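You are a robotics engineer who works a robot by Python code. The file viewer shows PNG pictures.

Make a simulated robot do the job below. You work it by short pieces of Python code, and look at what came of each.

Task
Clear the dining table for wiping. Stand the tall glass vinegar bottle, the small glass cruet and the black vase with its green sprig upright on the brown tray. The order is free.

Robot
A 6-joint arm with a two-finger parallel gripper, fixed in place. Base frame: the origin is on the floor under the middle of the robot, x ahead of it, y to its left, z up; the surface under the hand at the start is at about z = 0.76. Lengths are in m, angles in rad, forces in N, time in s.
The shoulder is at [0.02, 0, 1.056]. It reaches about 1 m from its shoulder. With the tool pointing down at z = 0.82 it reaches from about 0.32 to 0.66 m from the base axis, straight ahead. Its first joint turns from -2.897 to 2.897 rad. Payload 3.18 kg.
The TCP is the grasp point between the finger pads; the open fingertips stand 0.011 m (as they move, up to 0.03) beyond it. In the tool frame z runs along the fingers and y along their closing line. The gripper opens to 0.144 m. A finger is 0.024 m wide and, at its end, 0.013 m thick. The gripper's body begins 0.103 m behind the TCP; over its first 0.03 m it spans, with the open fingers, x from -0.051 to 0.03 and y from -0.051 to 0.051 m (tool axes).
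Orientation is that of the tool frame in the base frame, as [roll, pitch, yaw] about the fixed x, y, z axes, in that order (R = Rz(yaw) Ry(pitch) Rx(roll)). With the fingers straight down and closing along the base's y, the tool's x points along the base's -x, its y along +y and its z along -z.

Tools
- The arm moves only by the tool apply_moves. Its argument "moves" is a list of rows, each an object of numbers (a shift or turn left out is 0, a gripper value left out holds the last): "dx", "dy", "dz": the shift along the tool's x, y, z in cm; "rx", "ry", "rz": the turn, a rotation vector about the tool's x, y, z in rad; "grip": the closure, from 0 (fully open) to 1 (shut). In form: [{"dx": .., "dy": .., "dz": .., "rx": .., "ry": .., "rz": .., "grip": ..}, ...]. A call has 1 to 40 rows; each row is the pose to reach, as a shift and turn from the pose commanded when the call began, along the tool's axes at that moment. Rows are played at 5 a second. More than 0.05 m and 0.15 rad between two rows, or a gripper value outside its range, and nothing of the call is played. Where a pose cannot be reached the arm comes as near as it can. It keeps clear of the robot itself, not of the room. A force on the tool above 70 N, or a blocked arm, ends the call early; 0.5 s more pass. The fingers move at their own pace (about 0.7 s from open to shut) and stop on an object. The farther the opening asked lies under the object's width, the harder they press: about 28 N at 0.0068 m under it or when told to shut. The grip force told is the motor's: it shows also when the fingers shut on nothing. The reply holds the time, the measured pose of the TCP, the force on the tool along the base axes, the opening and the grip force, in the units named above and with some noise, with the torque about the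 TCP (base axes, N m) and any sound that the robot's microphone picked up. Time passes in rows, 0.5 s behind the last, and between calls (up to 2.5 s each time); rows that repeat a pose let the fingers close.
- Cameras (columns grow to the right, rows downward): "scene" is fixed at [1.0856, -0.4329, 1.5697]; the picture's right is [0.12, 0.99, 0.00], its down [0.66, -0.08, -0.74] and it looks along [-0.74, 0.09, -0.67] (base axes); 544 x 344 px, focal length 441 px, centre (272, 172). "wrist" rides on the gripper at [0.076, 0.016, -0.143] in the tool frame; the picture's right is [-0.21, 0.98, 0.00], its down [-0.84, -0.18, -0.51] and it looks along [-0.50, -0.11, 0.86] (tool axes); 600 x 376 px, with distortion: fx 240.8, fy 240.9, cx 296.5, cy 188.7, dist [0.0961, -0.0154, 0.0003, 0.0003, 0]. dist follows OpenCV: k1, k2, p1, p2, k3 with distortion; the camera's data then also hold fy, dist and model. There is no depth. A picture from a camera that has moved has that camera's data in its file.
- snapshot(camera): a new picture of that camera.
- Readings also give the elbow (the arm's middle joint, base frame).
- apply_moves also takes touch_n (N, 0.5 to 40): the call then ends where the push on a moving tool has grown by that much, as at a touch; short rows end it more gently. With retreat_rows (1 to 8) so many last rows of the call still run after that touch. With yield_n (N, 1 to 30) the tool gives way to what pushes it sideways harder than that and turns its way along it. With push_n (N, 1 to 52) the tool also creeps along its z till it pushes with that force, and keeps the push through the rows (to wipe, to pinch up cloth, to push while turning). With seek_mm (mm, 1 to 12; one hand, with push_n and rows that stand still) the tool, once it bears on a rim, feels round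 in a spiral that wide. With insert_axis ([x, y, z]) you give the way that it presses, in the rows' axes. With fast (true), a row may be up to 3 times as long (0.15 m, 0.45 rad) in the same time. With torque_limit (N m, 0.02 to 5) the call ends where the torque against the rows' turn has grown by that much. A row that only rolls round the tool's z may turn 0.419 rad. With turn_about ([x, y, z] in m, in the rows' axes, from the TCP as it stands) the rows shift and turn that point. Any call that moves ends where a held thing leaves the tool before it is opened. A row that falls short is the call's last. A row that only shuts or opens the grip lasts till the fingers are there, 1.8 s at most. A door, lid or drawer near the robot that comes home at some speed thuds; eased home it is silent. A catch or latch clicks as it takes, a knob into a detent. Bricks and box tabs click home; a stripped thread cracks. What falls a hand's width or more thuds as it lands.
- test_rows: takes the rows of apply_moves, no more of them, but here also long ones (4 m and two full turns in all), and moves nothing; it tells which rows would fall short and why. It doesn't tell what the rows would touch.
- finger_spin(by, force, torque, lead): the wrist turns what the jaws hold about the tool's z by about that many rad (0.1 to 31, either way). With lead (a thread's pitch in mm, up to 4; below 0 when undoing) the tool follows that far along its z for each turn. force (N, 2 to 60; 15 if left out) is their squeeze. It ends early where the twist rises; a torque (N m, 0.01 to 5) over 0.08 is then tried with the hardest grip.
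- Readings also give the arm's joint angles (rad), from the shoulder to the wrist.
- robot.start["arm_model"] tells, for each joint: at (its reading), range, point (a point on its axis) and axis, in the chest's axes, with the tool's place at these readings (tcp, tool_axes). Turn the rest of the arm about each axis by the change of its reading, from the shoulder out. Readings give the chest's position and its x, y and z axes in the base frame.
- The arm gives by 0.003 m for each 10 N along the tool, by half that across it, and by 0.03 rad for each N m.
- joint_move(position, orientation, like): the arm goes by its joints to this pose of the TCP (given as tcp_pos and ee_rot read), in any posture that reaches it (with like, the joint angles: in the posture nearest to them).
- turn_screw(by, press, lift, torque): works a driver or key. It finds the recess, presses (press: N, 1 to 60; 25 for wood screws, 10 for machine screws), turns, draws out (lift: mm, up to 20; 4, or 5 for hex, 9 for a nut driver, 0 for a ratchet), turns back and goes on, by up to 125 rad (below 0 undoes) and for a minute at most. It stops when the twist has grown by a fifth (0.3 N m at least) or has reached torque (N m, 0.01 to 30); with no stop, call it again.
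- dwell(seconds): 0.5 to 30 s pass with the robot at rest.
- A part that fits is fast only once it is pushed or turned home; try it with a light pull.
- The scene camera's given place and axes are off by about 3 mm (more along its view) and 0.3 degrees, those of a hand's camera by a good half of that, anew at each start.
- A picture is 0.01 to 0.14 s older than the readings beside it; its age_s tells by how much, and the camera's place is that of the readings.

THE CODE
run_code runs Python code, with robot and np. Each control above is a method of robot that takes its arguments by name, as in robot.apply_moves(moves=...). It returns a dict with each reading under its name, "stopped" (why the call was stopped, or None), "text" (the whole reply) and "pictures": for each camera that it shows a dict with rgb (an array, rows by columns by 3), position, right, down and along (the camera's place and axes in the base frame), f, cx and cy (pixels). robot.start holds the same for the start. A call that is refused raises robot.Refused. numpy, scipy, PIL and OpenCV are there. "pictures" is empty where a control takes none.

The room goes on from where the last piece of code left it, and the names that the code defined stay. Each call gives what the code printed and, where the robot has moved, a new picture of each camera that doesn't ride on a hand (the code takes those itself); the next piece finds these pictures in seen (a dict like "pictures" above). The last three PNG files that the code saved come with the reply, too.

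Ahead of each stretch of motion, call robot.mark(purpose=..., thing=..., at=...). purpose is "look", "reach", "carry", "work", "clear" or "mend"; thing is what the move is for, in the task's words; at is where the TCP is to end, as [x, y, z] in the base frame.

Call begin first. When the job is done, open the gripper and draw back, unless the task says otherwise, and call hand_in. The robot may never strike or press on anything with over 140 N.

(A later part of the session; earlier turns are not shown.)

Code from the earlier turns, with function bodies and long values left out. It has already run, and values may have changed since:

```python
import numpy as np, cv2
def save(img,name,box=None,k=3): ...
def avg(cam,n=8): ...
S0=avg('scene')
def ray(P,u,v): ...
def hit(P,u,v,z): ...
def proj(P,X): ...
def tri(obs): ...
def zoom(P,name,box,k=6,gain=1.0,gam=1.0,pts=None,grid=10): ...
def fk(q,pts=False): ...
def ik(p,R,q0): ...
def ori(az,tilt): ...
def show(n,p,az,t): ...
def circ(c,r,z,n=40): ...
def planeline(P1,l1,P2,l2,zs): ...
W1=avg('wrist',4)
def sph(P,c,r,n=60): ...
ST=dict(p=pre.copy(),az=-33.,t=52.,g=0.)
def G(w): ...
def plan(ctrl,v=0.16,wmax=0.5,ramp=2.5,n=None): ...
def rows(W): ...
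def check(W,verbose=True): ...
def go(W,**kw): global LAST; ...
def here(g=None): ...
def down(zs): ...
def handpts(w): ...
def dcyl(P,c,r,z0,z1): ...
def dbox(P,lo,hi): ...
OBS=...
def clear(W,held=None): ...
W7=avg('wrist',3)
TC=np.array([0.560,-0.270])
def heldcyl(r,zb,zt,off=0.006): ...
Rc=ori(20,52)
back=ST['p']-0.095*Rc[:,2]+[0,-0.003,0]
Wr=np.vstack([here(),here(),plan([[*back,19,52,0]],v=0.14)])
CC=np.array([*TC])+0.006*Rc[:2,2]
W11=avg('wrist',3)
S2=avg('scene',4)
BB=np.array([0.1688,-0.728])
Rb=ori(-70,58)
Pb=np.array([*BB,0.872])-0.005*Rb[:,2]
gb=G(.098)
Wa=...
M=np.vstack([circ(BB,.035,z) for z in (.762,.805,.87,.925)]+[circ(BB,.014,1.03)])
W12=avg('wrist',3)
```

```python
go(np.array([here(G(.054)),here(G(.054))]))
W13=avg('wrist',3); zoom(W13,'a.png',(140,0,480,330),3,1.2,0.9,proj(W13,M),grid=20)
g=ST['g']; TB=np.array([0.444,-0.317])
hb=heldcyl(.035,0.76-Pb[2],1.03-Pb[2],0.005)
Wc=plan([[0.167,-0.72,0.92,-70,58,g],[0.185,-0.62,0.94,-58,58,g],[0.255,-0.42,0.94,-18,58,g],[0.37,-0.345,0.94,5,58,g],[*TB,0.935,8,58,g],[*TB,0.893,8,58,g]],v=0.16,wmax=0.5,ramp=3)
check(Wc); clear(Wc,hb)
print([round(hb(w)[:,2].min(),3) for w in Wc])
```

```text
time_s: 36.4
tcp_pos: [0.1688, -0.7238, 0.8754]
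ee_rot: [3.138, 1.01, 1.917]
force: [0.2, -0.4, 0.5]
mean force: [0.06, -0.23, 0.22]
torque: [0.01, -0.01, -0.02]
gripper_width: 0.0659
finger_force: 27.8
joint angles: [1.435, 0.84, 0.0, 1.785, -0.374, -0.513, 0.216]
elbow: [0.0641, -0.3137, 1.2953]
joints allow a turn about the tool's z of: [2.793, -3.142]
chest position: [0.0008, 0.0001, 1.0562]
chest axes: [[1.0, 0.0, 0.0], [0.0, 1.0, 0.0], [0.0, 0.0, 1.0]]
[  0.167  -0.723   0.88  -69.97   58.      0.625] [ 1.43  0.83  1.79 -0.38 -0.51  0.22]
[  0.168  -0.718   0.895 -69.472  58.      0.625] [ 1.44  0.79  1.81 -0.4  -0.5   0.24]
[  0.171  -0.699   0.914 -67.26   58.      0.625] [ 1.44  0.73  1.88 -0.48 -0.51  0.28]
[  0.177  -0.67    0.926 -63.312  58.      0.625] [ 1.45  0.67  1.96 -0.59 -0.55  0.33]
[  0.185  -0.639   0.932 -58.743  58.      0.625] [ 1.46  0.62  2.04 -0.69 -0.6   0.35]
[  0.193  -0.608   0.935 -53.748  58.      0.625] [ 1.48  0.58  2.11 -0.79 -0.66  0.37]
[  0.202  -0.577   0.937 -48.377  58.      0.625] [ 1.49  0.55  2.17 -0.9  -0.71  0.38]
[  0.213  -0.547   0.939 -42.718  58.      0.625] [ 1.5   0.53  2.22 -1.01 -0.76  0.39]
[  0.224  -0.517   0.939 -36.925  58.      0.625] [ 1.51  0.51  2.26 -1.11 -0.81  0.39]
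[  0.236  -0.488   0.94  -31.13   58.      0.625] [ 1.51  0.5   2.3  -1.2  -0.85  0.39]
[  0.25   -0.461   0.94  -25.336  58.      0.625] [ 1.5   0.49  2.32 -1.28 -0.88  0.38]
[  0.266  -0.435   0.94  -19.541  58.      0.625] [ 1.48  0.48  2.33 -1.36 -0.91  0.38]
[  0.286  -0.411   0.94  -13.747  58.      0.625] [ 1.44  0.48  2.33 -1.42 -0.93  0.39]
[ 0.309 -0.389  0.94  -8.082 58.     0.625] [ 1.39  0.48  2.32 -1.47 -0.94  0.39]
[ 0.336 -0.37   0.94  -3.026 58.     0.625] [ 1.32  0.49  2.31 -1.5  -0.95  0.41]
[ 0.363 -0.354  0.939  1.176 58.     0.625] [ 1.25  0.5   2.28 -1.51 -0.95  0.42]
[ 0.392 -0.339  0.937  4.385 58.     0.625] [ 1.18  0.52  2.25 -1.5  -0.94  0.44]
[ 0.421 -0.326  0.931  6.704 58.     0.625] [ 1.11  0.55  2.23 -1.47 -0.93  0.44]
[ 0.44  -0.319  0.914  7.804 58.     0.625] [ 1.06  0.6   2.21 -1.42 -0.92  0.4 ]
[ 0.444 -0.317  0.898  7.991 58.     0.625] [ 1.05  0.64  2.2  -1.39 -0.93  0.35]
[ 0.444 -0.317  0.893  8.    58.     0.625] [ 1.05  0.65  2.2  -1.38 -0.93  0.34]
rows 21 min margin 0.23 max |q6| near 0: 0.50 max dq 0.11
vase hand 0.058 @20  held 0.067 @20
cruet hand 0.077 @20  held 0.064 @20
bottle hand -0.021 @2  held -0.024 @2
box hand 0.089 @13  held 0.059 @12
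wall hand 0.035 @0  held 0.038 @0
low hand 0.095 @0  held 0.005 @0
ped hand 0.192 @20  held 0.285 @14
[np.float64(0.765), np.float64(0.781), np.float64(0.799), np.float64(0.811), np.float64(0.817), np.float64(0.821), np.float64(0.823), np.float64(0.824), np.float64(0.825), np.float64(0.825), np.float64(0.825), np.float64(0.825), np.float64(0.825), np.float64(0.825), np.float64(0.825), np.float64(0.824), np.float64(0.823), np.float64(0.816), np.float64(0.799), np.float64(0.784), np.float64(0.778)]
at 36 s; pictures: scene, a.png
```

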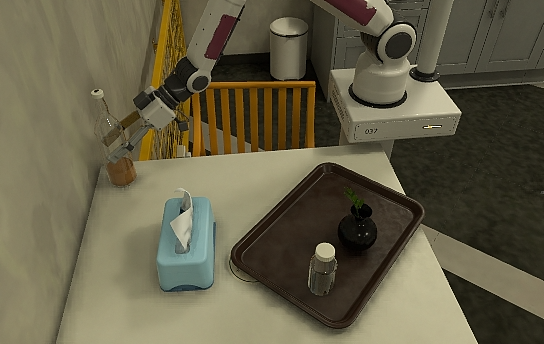

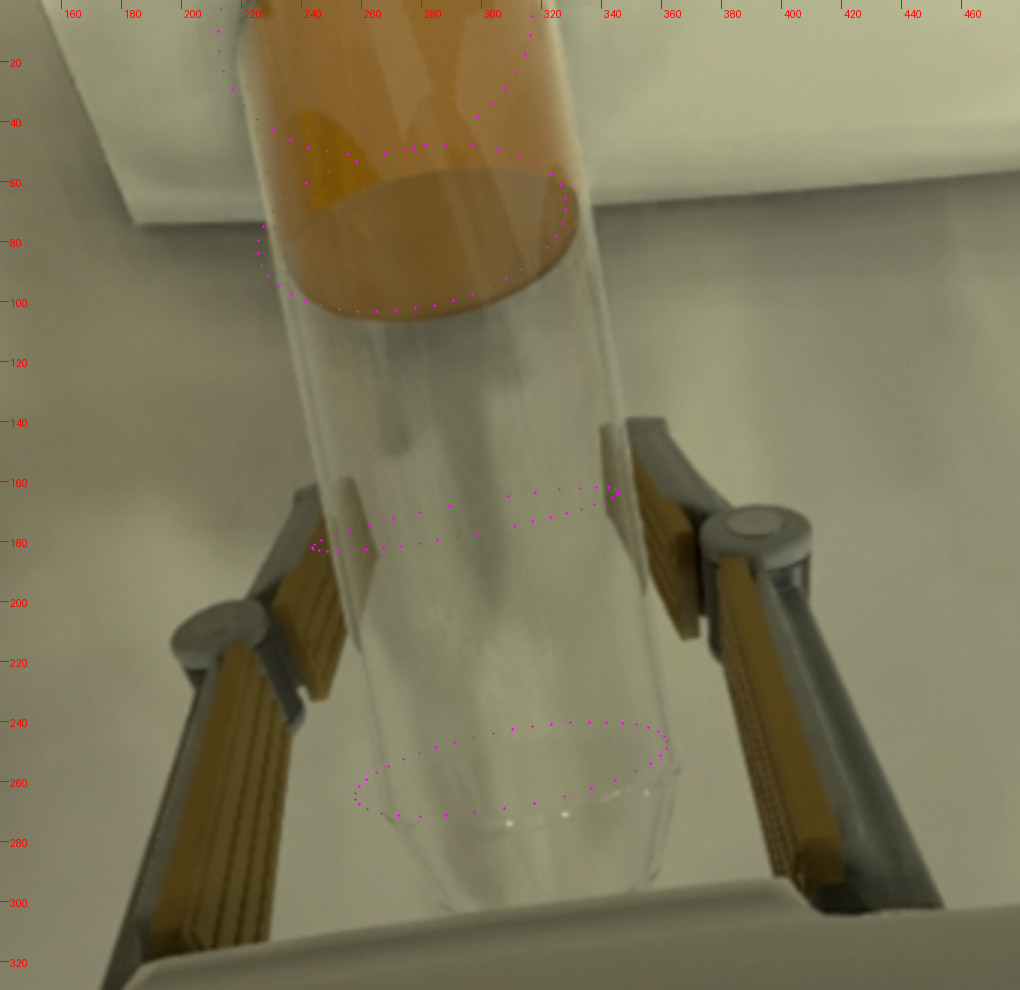

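```python
robot.mark(purpose='carry',thing='tall glass vinegar bottle',at=[*TB,0.88])
go(Wc)
W14=avg('wrist',3); zoom(W14,'a.png',(140,0,480,330),3,1.3,0.8,None,grid=20)
S3=avg('scene',3); cb=TB+0.005*ori(8,58)[:2,2]; dz=0.893-Pb[2]
zoom(S3,'b.png',(220,100,440,340),5,1.3,0.7,proj(S3,np.vstack([circ(cb,.034,.762+dz),circ(cb,.014,1.03+dz)])))
```

```text
time_s: 41.1
tcp_pos: [0.4443, -0.3159, 0.8927]
ee_rot: [3.141, 1.009, -3.001]
force: [-0.2, -0.2, -5.4]
torque: [0.01, -0.01, 0.01]
gripper_width: 0.0659
finger_force: 27.9
joint angles: [1.047, 0.653, 0.0, 2.199, -1.382, -0.927, 0.34]
elbow: [0.1546, -0.2327, 1.3482]
joints allow a turn about the tool's z of: [2.618, -3.316]
chest position: [0.0009, 0.0001, 1.0562]
chest axes: [[1.0, 0.0, -0.0001], [0.0, 1.0, 0.0], [0.0001, 0.0, 1.0]]
at 41 s; pictures: scene, a.png, b.png
```

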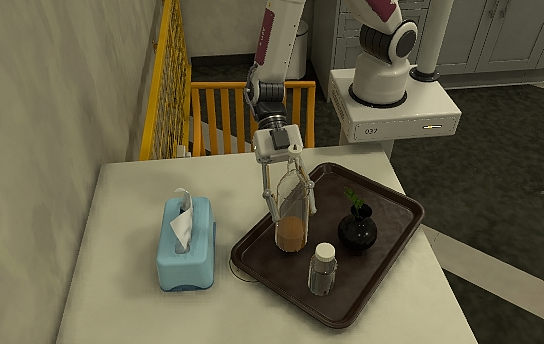

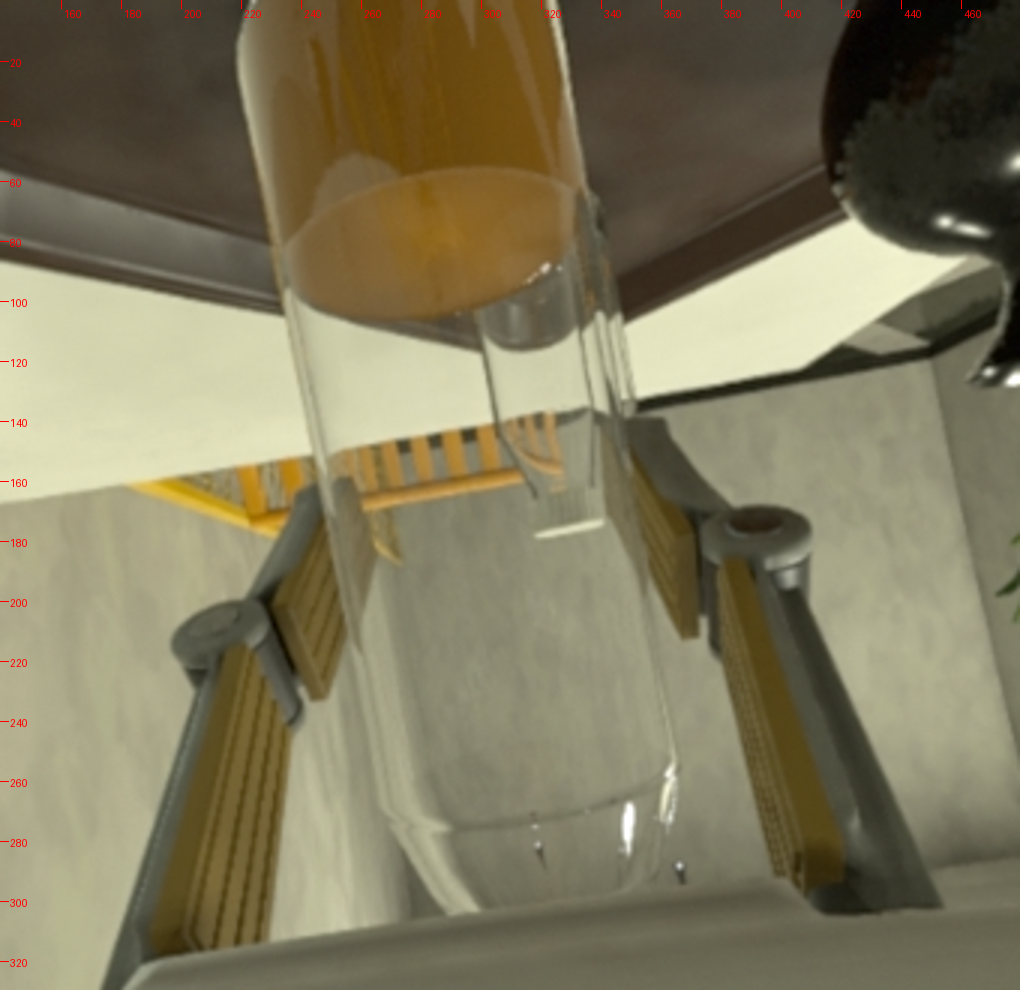

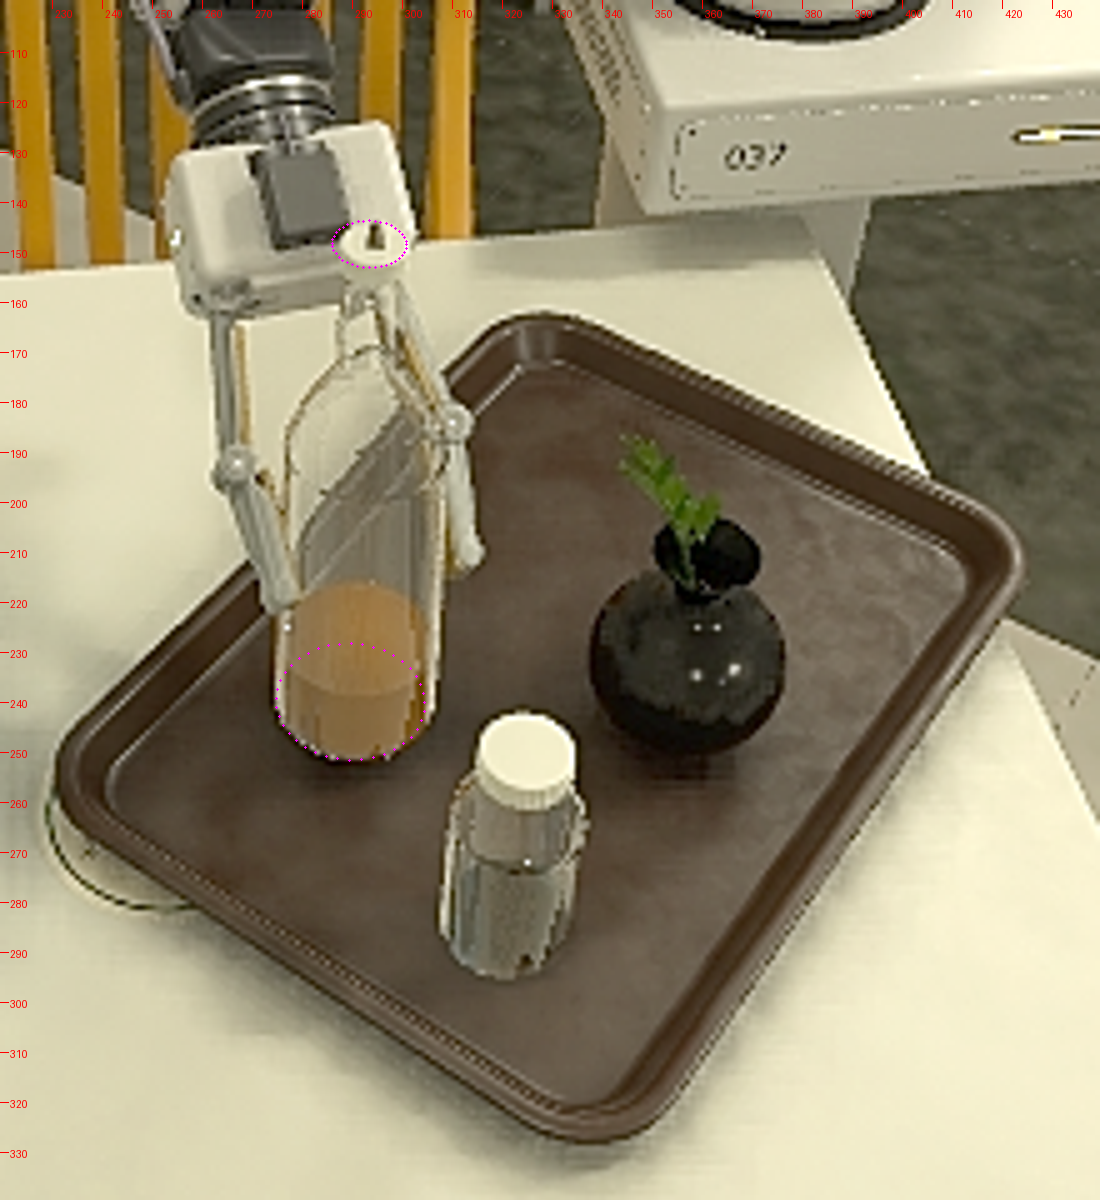

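```python
r=go(down(np.r_[0.8895,0.8865,np.arange(0.885,0.8735,-0.0015)]),touch_n=5.5)
W15=avg('wrist',3); zoom(W15,'a.png',(140,0,480,330),3,1.3,0.8,None,grid=20)
```

```text
time_s: 43.7
tcp_pos: [0.4436, -0.3179, 0.8784]
ee_rot: [3.139, 1.009, -3.003]
force: [0.3, -0.6, -3.5]
torque: [0.0, -0.02, 0.03]
gripper_width: 0.0659
finger_force: 28.0
joint angles: [1.047, 0.689, 0.0, 2.194, -1.358, -0.934, 0.3]
elbow: [0.1599, -0.2427, 1.3346]
joints allow a turn about the tool's z of: [2.618, -3.316]
chest position: [0.0008, 0.0001, 1.0562]
chest axes: [[1.0, 0.0, 0.0], [0.0, 1.0, 0.0], [0.0, 0.0, 1.0]]
stopped in row 10: the force on the tool changed by as much as was asked; the commanded pose now lies on the row's line, as far along as the tool got
STOPPED stopped in row 10: the force on the tool changed by as much as was asked; the commanded pose now lies on the row's line, as far along as the tool got
at 44 s; pictures: scene, a.png
```

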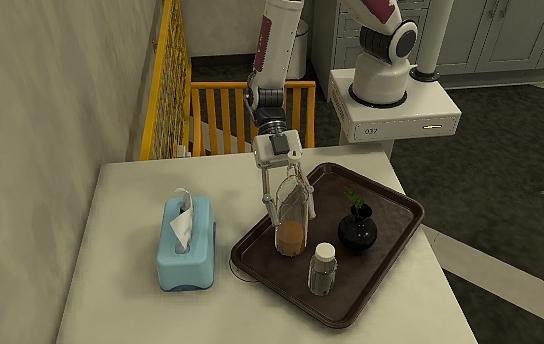

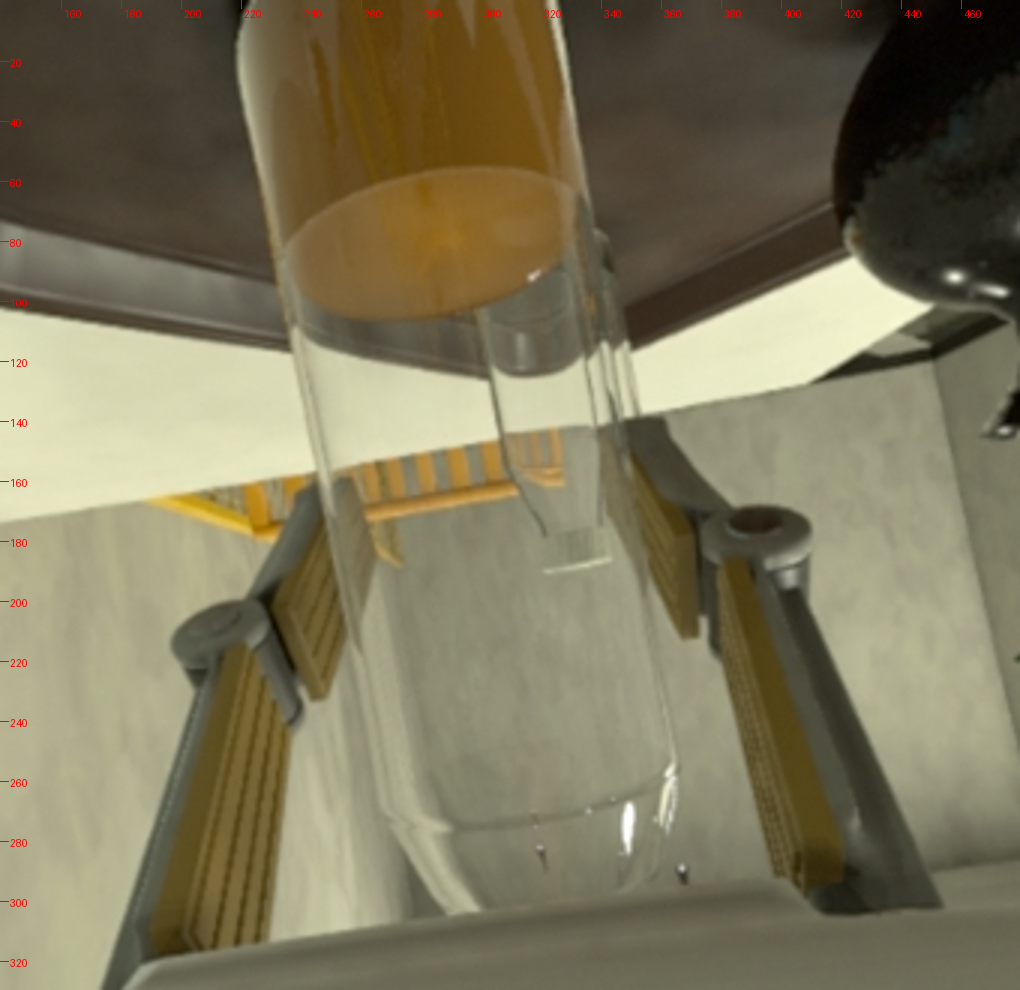

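```python
ST['p']=np.array([*TB,0.8785]); BB=TB+0.005*ori(8,58)[:2,2]
Rb=ori(8,58); back=ST['p']-0.15*Rb[:,2]+[0,-0.012,0.0]
w0=here(); w0[2]-=0.0007; w1=w0.copy(); w1[5]=G(.10)
g0=ST['g']; ST['g']=G(.10)
Wb=plan([[*(ST['p']-0.06*Rb[:,2]),8,58,G(.10)],[*(ST['p']-0.10*Rb[:,2]),8,57,G(.10)],[*back,8,55,0]],v=0.14); ST['g']=g0
Wr=np.vstack([w0,w1,w1,w1,Wb])
check(Wr); clear(Wr[1:])
assert min(OBS['vase'](handpts(w)) for w in Wr)>0.02 and min(OBS['bottle'](handpts(w)) for w in Wr[1:])>0.01
robot.mark(purpose='clear',thing='tall glass vinegar bottle',at=back.tolist())
go(Wr)
W16=avg('wrist',3); zoom(W16,'a.png',(0,0,600,376),2,1.3,0.8,None,grid=20)
S4=avg('scene',4)
zoom(S4,'b.png',(220,100,440,340),5,1.3,0.7,proj(S4,np.vstack([circ(BB,.034,.765),circ(BB,.014,1.033),circ(CC,.018,.885),circ((.4607,-.1665),.023,.873)])))
D=np.abs(S4['rgb'].astype(int)-S0['rgb'].astype(int)).max(2); save(np.clip(D*4,0,255).astype(np.uint8),'c.png',k=2)
```

```text
[ 0.444 -0.317  0.878  8.    58.     0.625] [ 1.05  0.69  2.2  -1.35 -0.94  0.29]
[ 0.444 -0.317  0.878  8.    58.     0.306] [ 1.05  0.69  2.2  -1.35 -0.94  0.29]
[ 0.444 -0.317  0.878  8.    58.     0.306] [ 1.05  0.69  2.2  -1.35 -0.94  0.29]
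[ 0.444 -0.317  0.878  8.    58.     0.306] [ 1.05  0.69  2.2  -1.35 -0.94  0.29]
[ 0.438 -0.318  0.882  8.    57.996  0.306] [ 1.06  0.68  2.2  -1.37 -0.94  0.3 ]
[ 0.422 -0.32   0.893  8.    57.928  0.304] [ 1.1   0.64  2.23 -1.42 -0.95  0.32]
[ 0.394 -0.325  0.91   8.    57.595  0.29 ] [ 1.17  0.59  2.25 -1.51 -0.96  0.36]
[ 0.366 -0.33   0.927  8.    56.934  0.241] [ 1.24  0.53  2.26 -1.61 -0.97  0.42]
[ 0.339 -0.338  0.945  8.    55.953  0.133] [ 1.3   0.48  2.26 -1.72 -0.98  0.49]
[ 0.323 -0.345  0.955  8.    55.248  0.037] [ 1.34  0.45  2.25 -1.79 -0.99  0.54]
[ 0.318 -0.347  0.958  8.    55.     0.   ] [ 1.36  0.44  2.24 -1.81 -1.    0.55]
rows 11 min margin 0.30 max |q6| near 0: 0.94 max dq 0.11
vase hand 0.035 @0
cruet hand 0.077 @0
bottle hand 0.015 @0
box hand 0.091 @0
wall hand 0.350 @9
low hand 0.095 @0
ped hand 0.187 @5
time_s: 46.8
tcp_pos: [0.317, -0.3456, 0.9585]
ee_rot: [3.141, 0.964, -3.003]
force: [0.3, 0.4, 0.8]
torque: [-0.02, -0.01, -0.02]
gripper_width: 0.1444
finger_force: 0.2
joint angles: [1.36, 0.443, 0.0, 2.243, -1.81, -1.004, 0.548]
elbow: [0.064, -0.1994, 1.3974]
joints allow a turn about the tool's z of: [2.443, -3.491]
chest position: [0.0008, 0.0001, 1.0562]
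chest axes: [[1.0, 0.0, 0.0], [0.0, 1.0, 0.0], [0.0, 0.0, 1.0]]
at 47 s; pictures: scene, a.png, b.png, c.png
```

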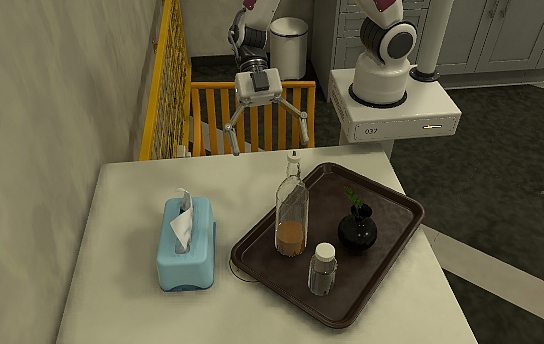

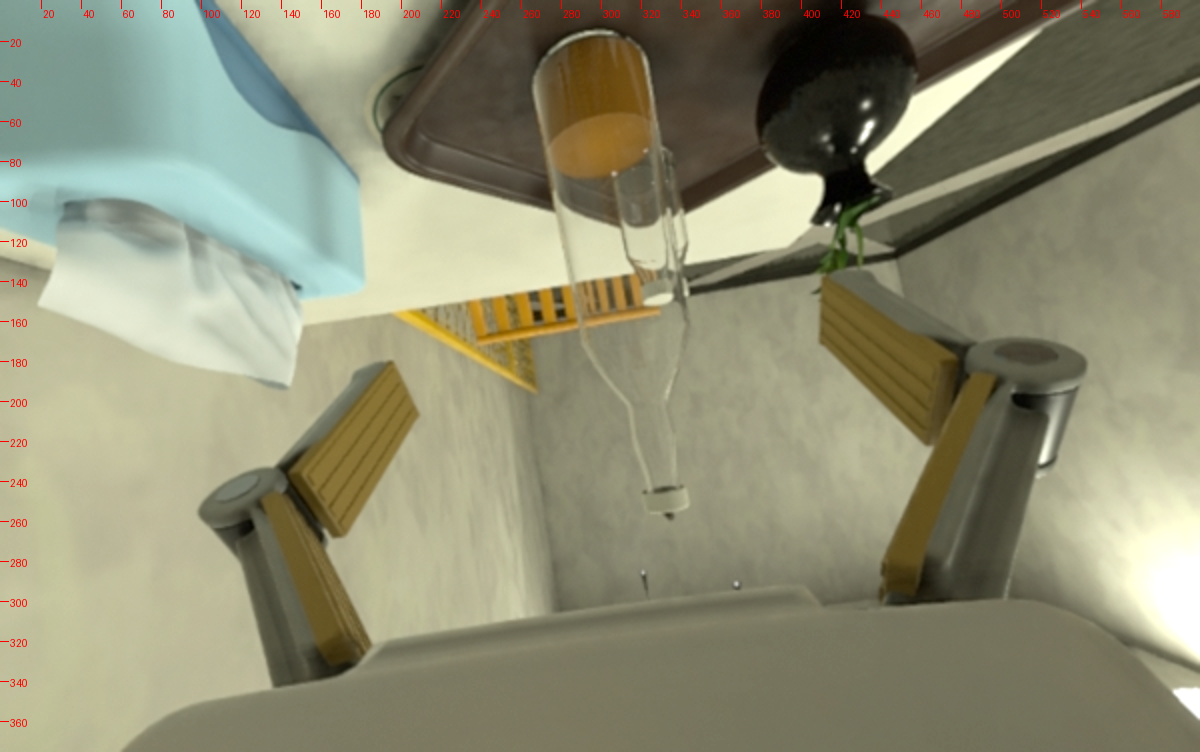

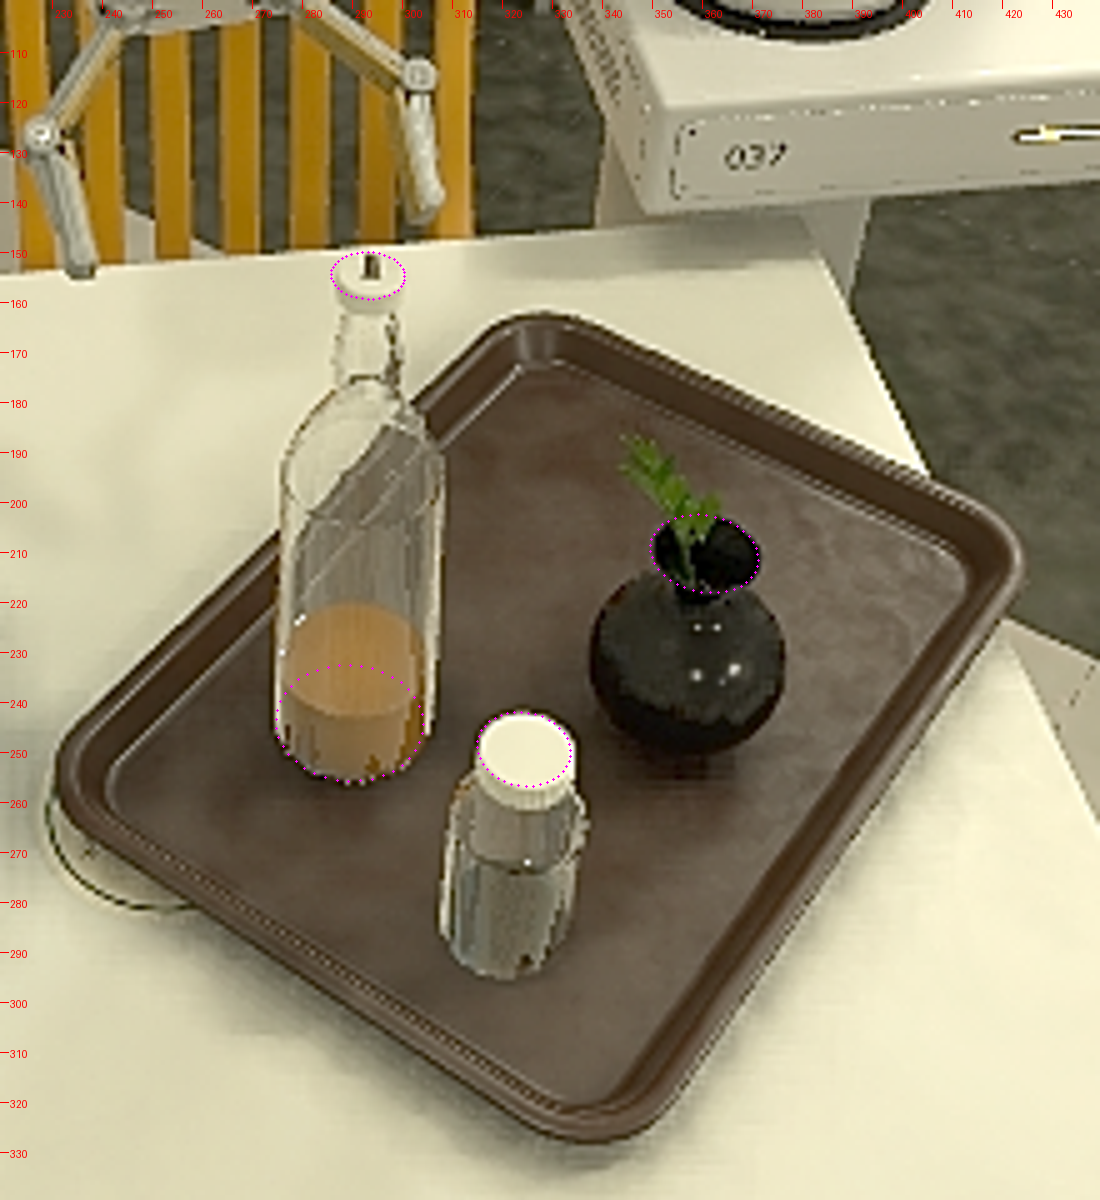

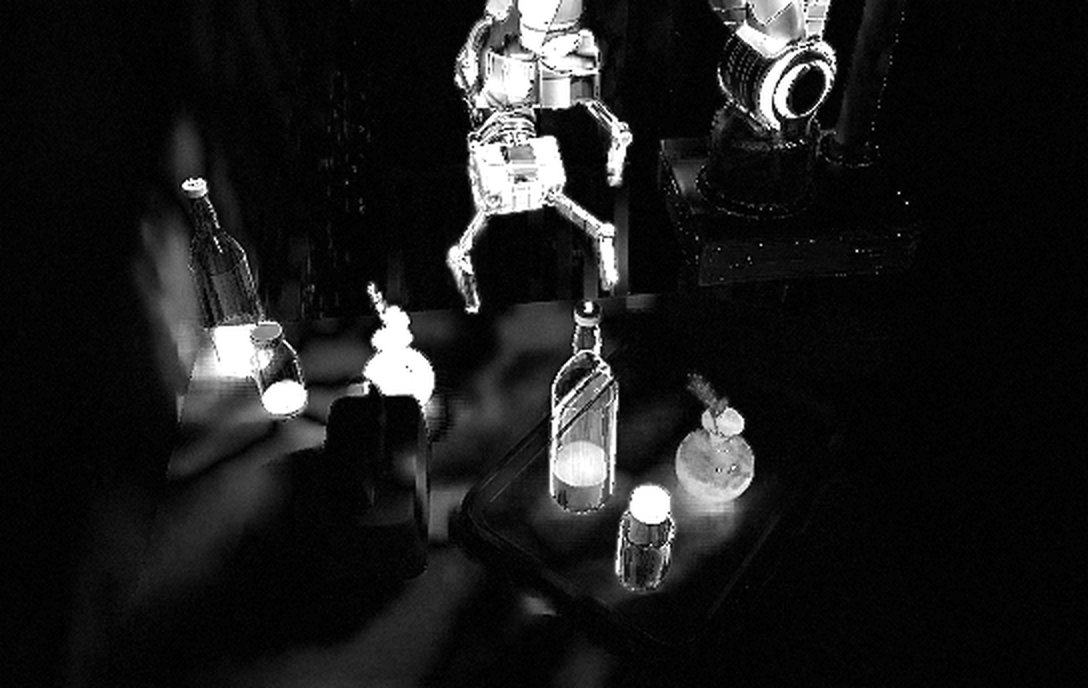

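Request:
hand_in()

```text
Handed in.
```

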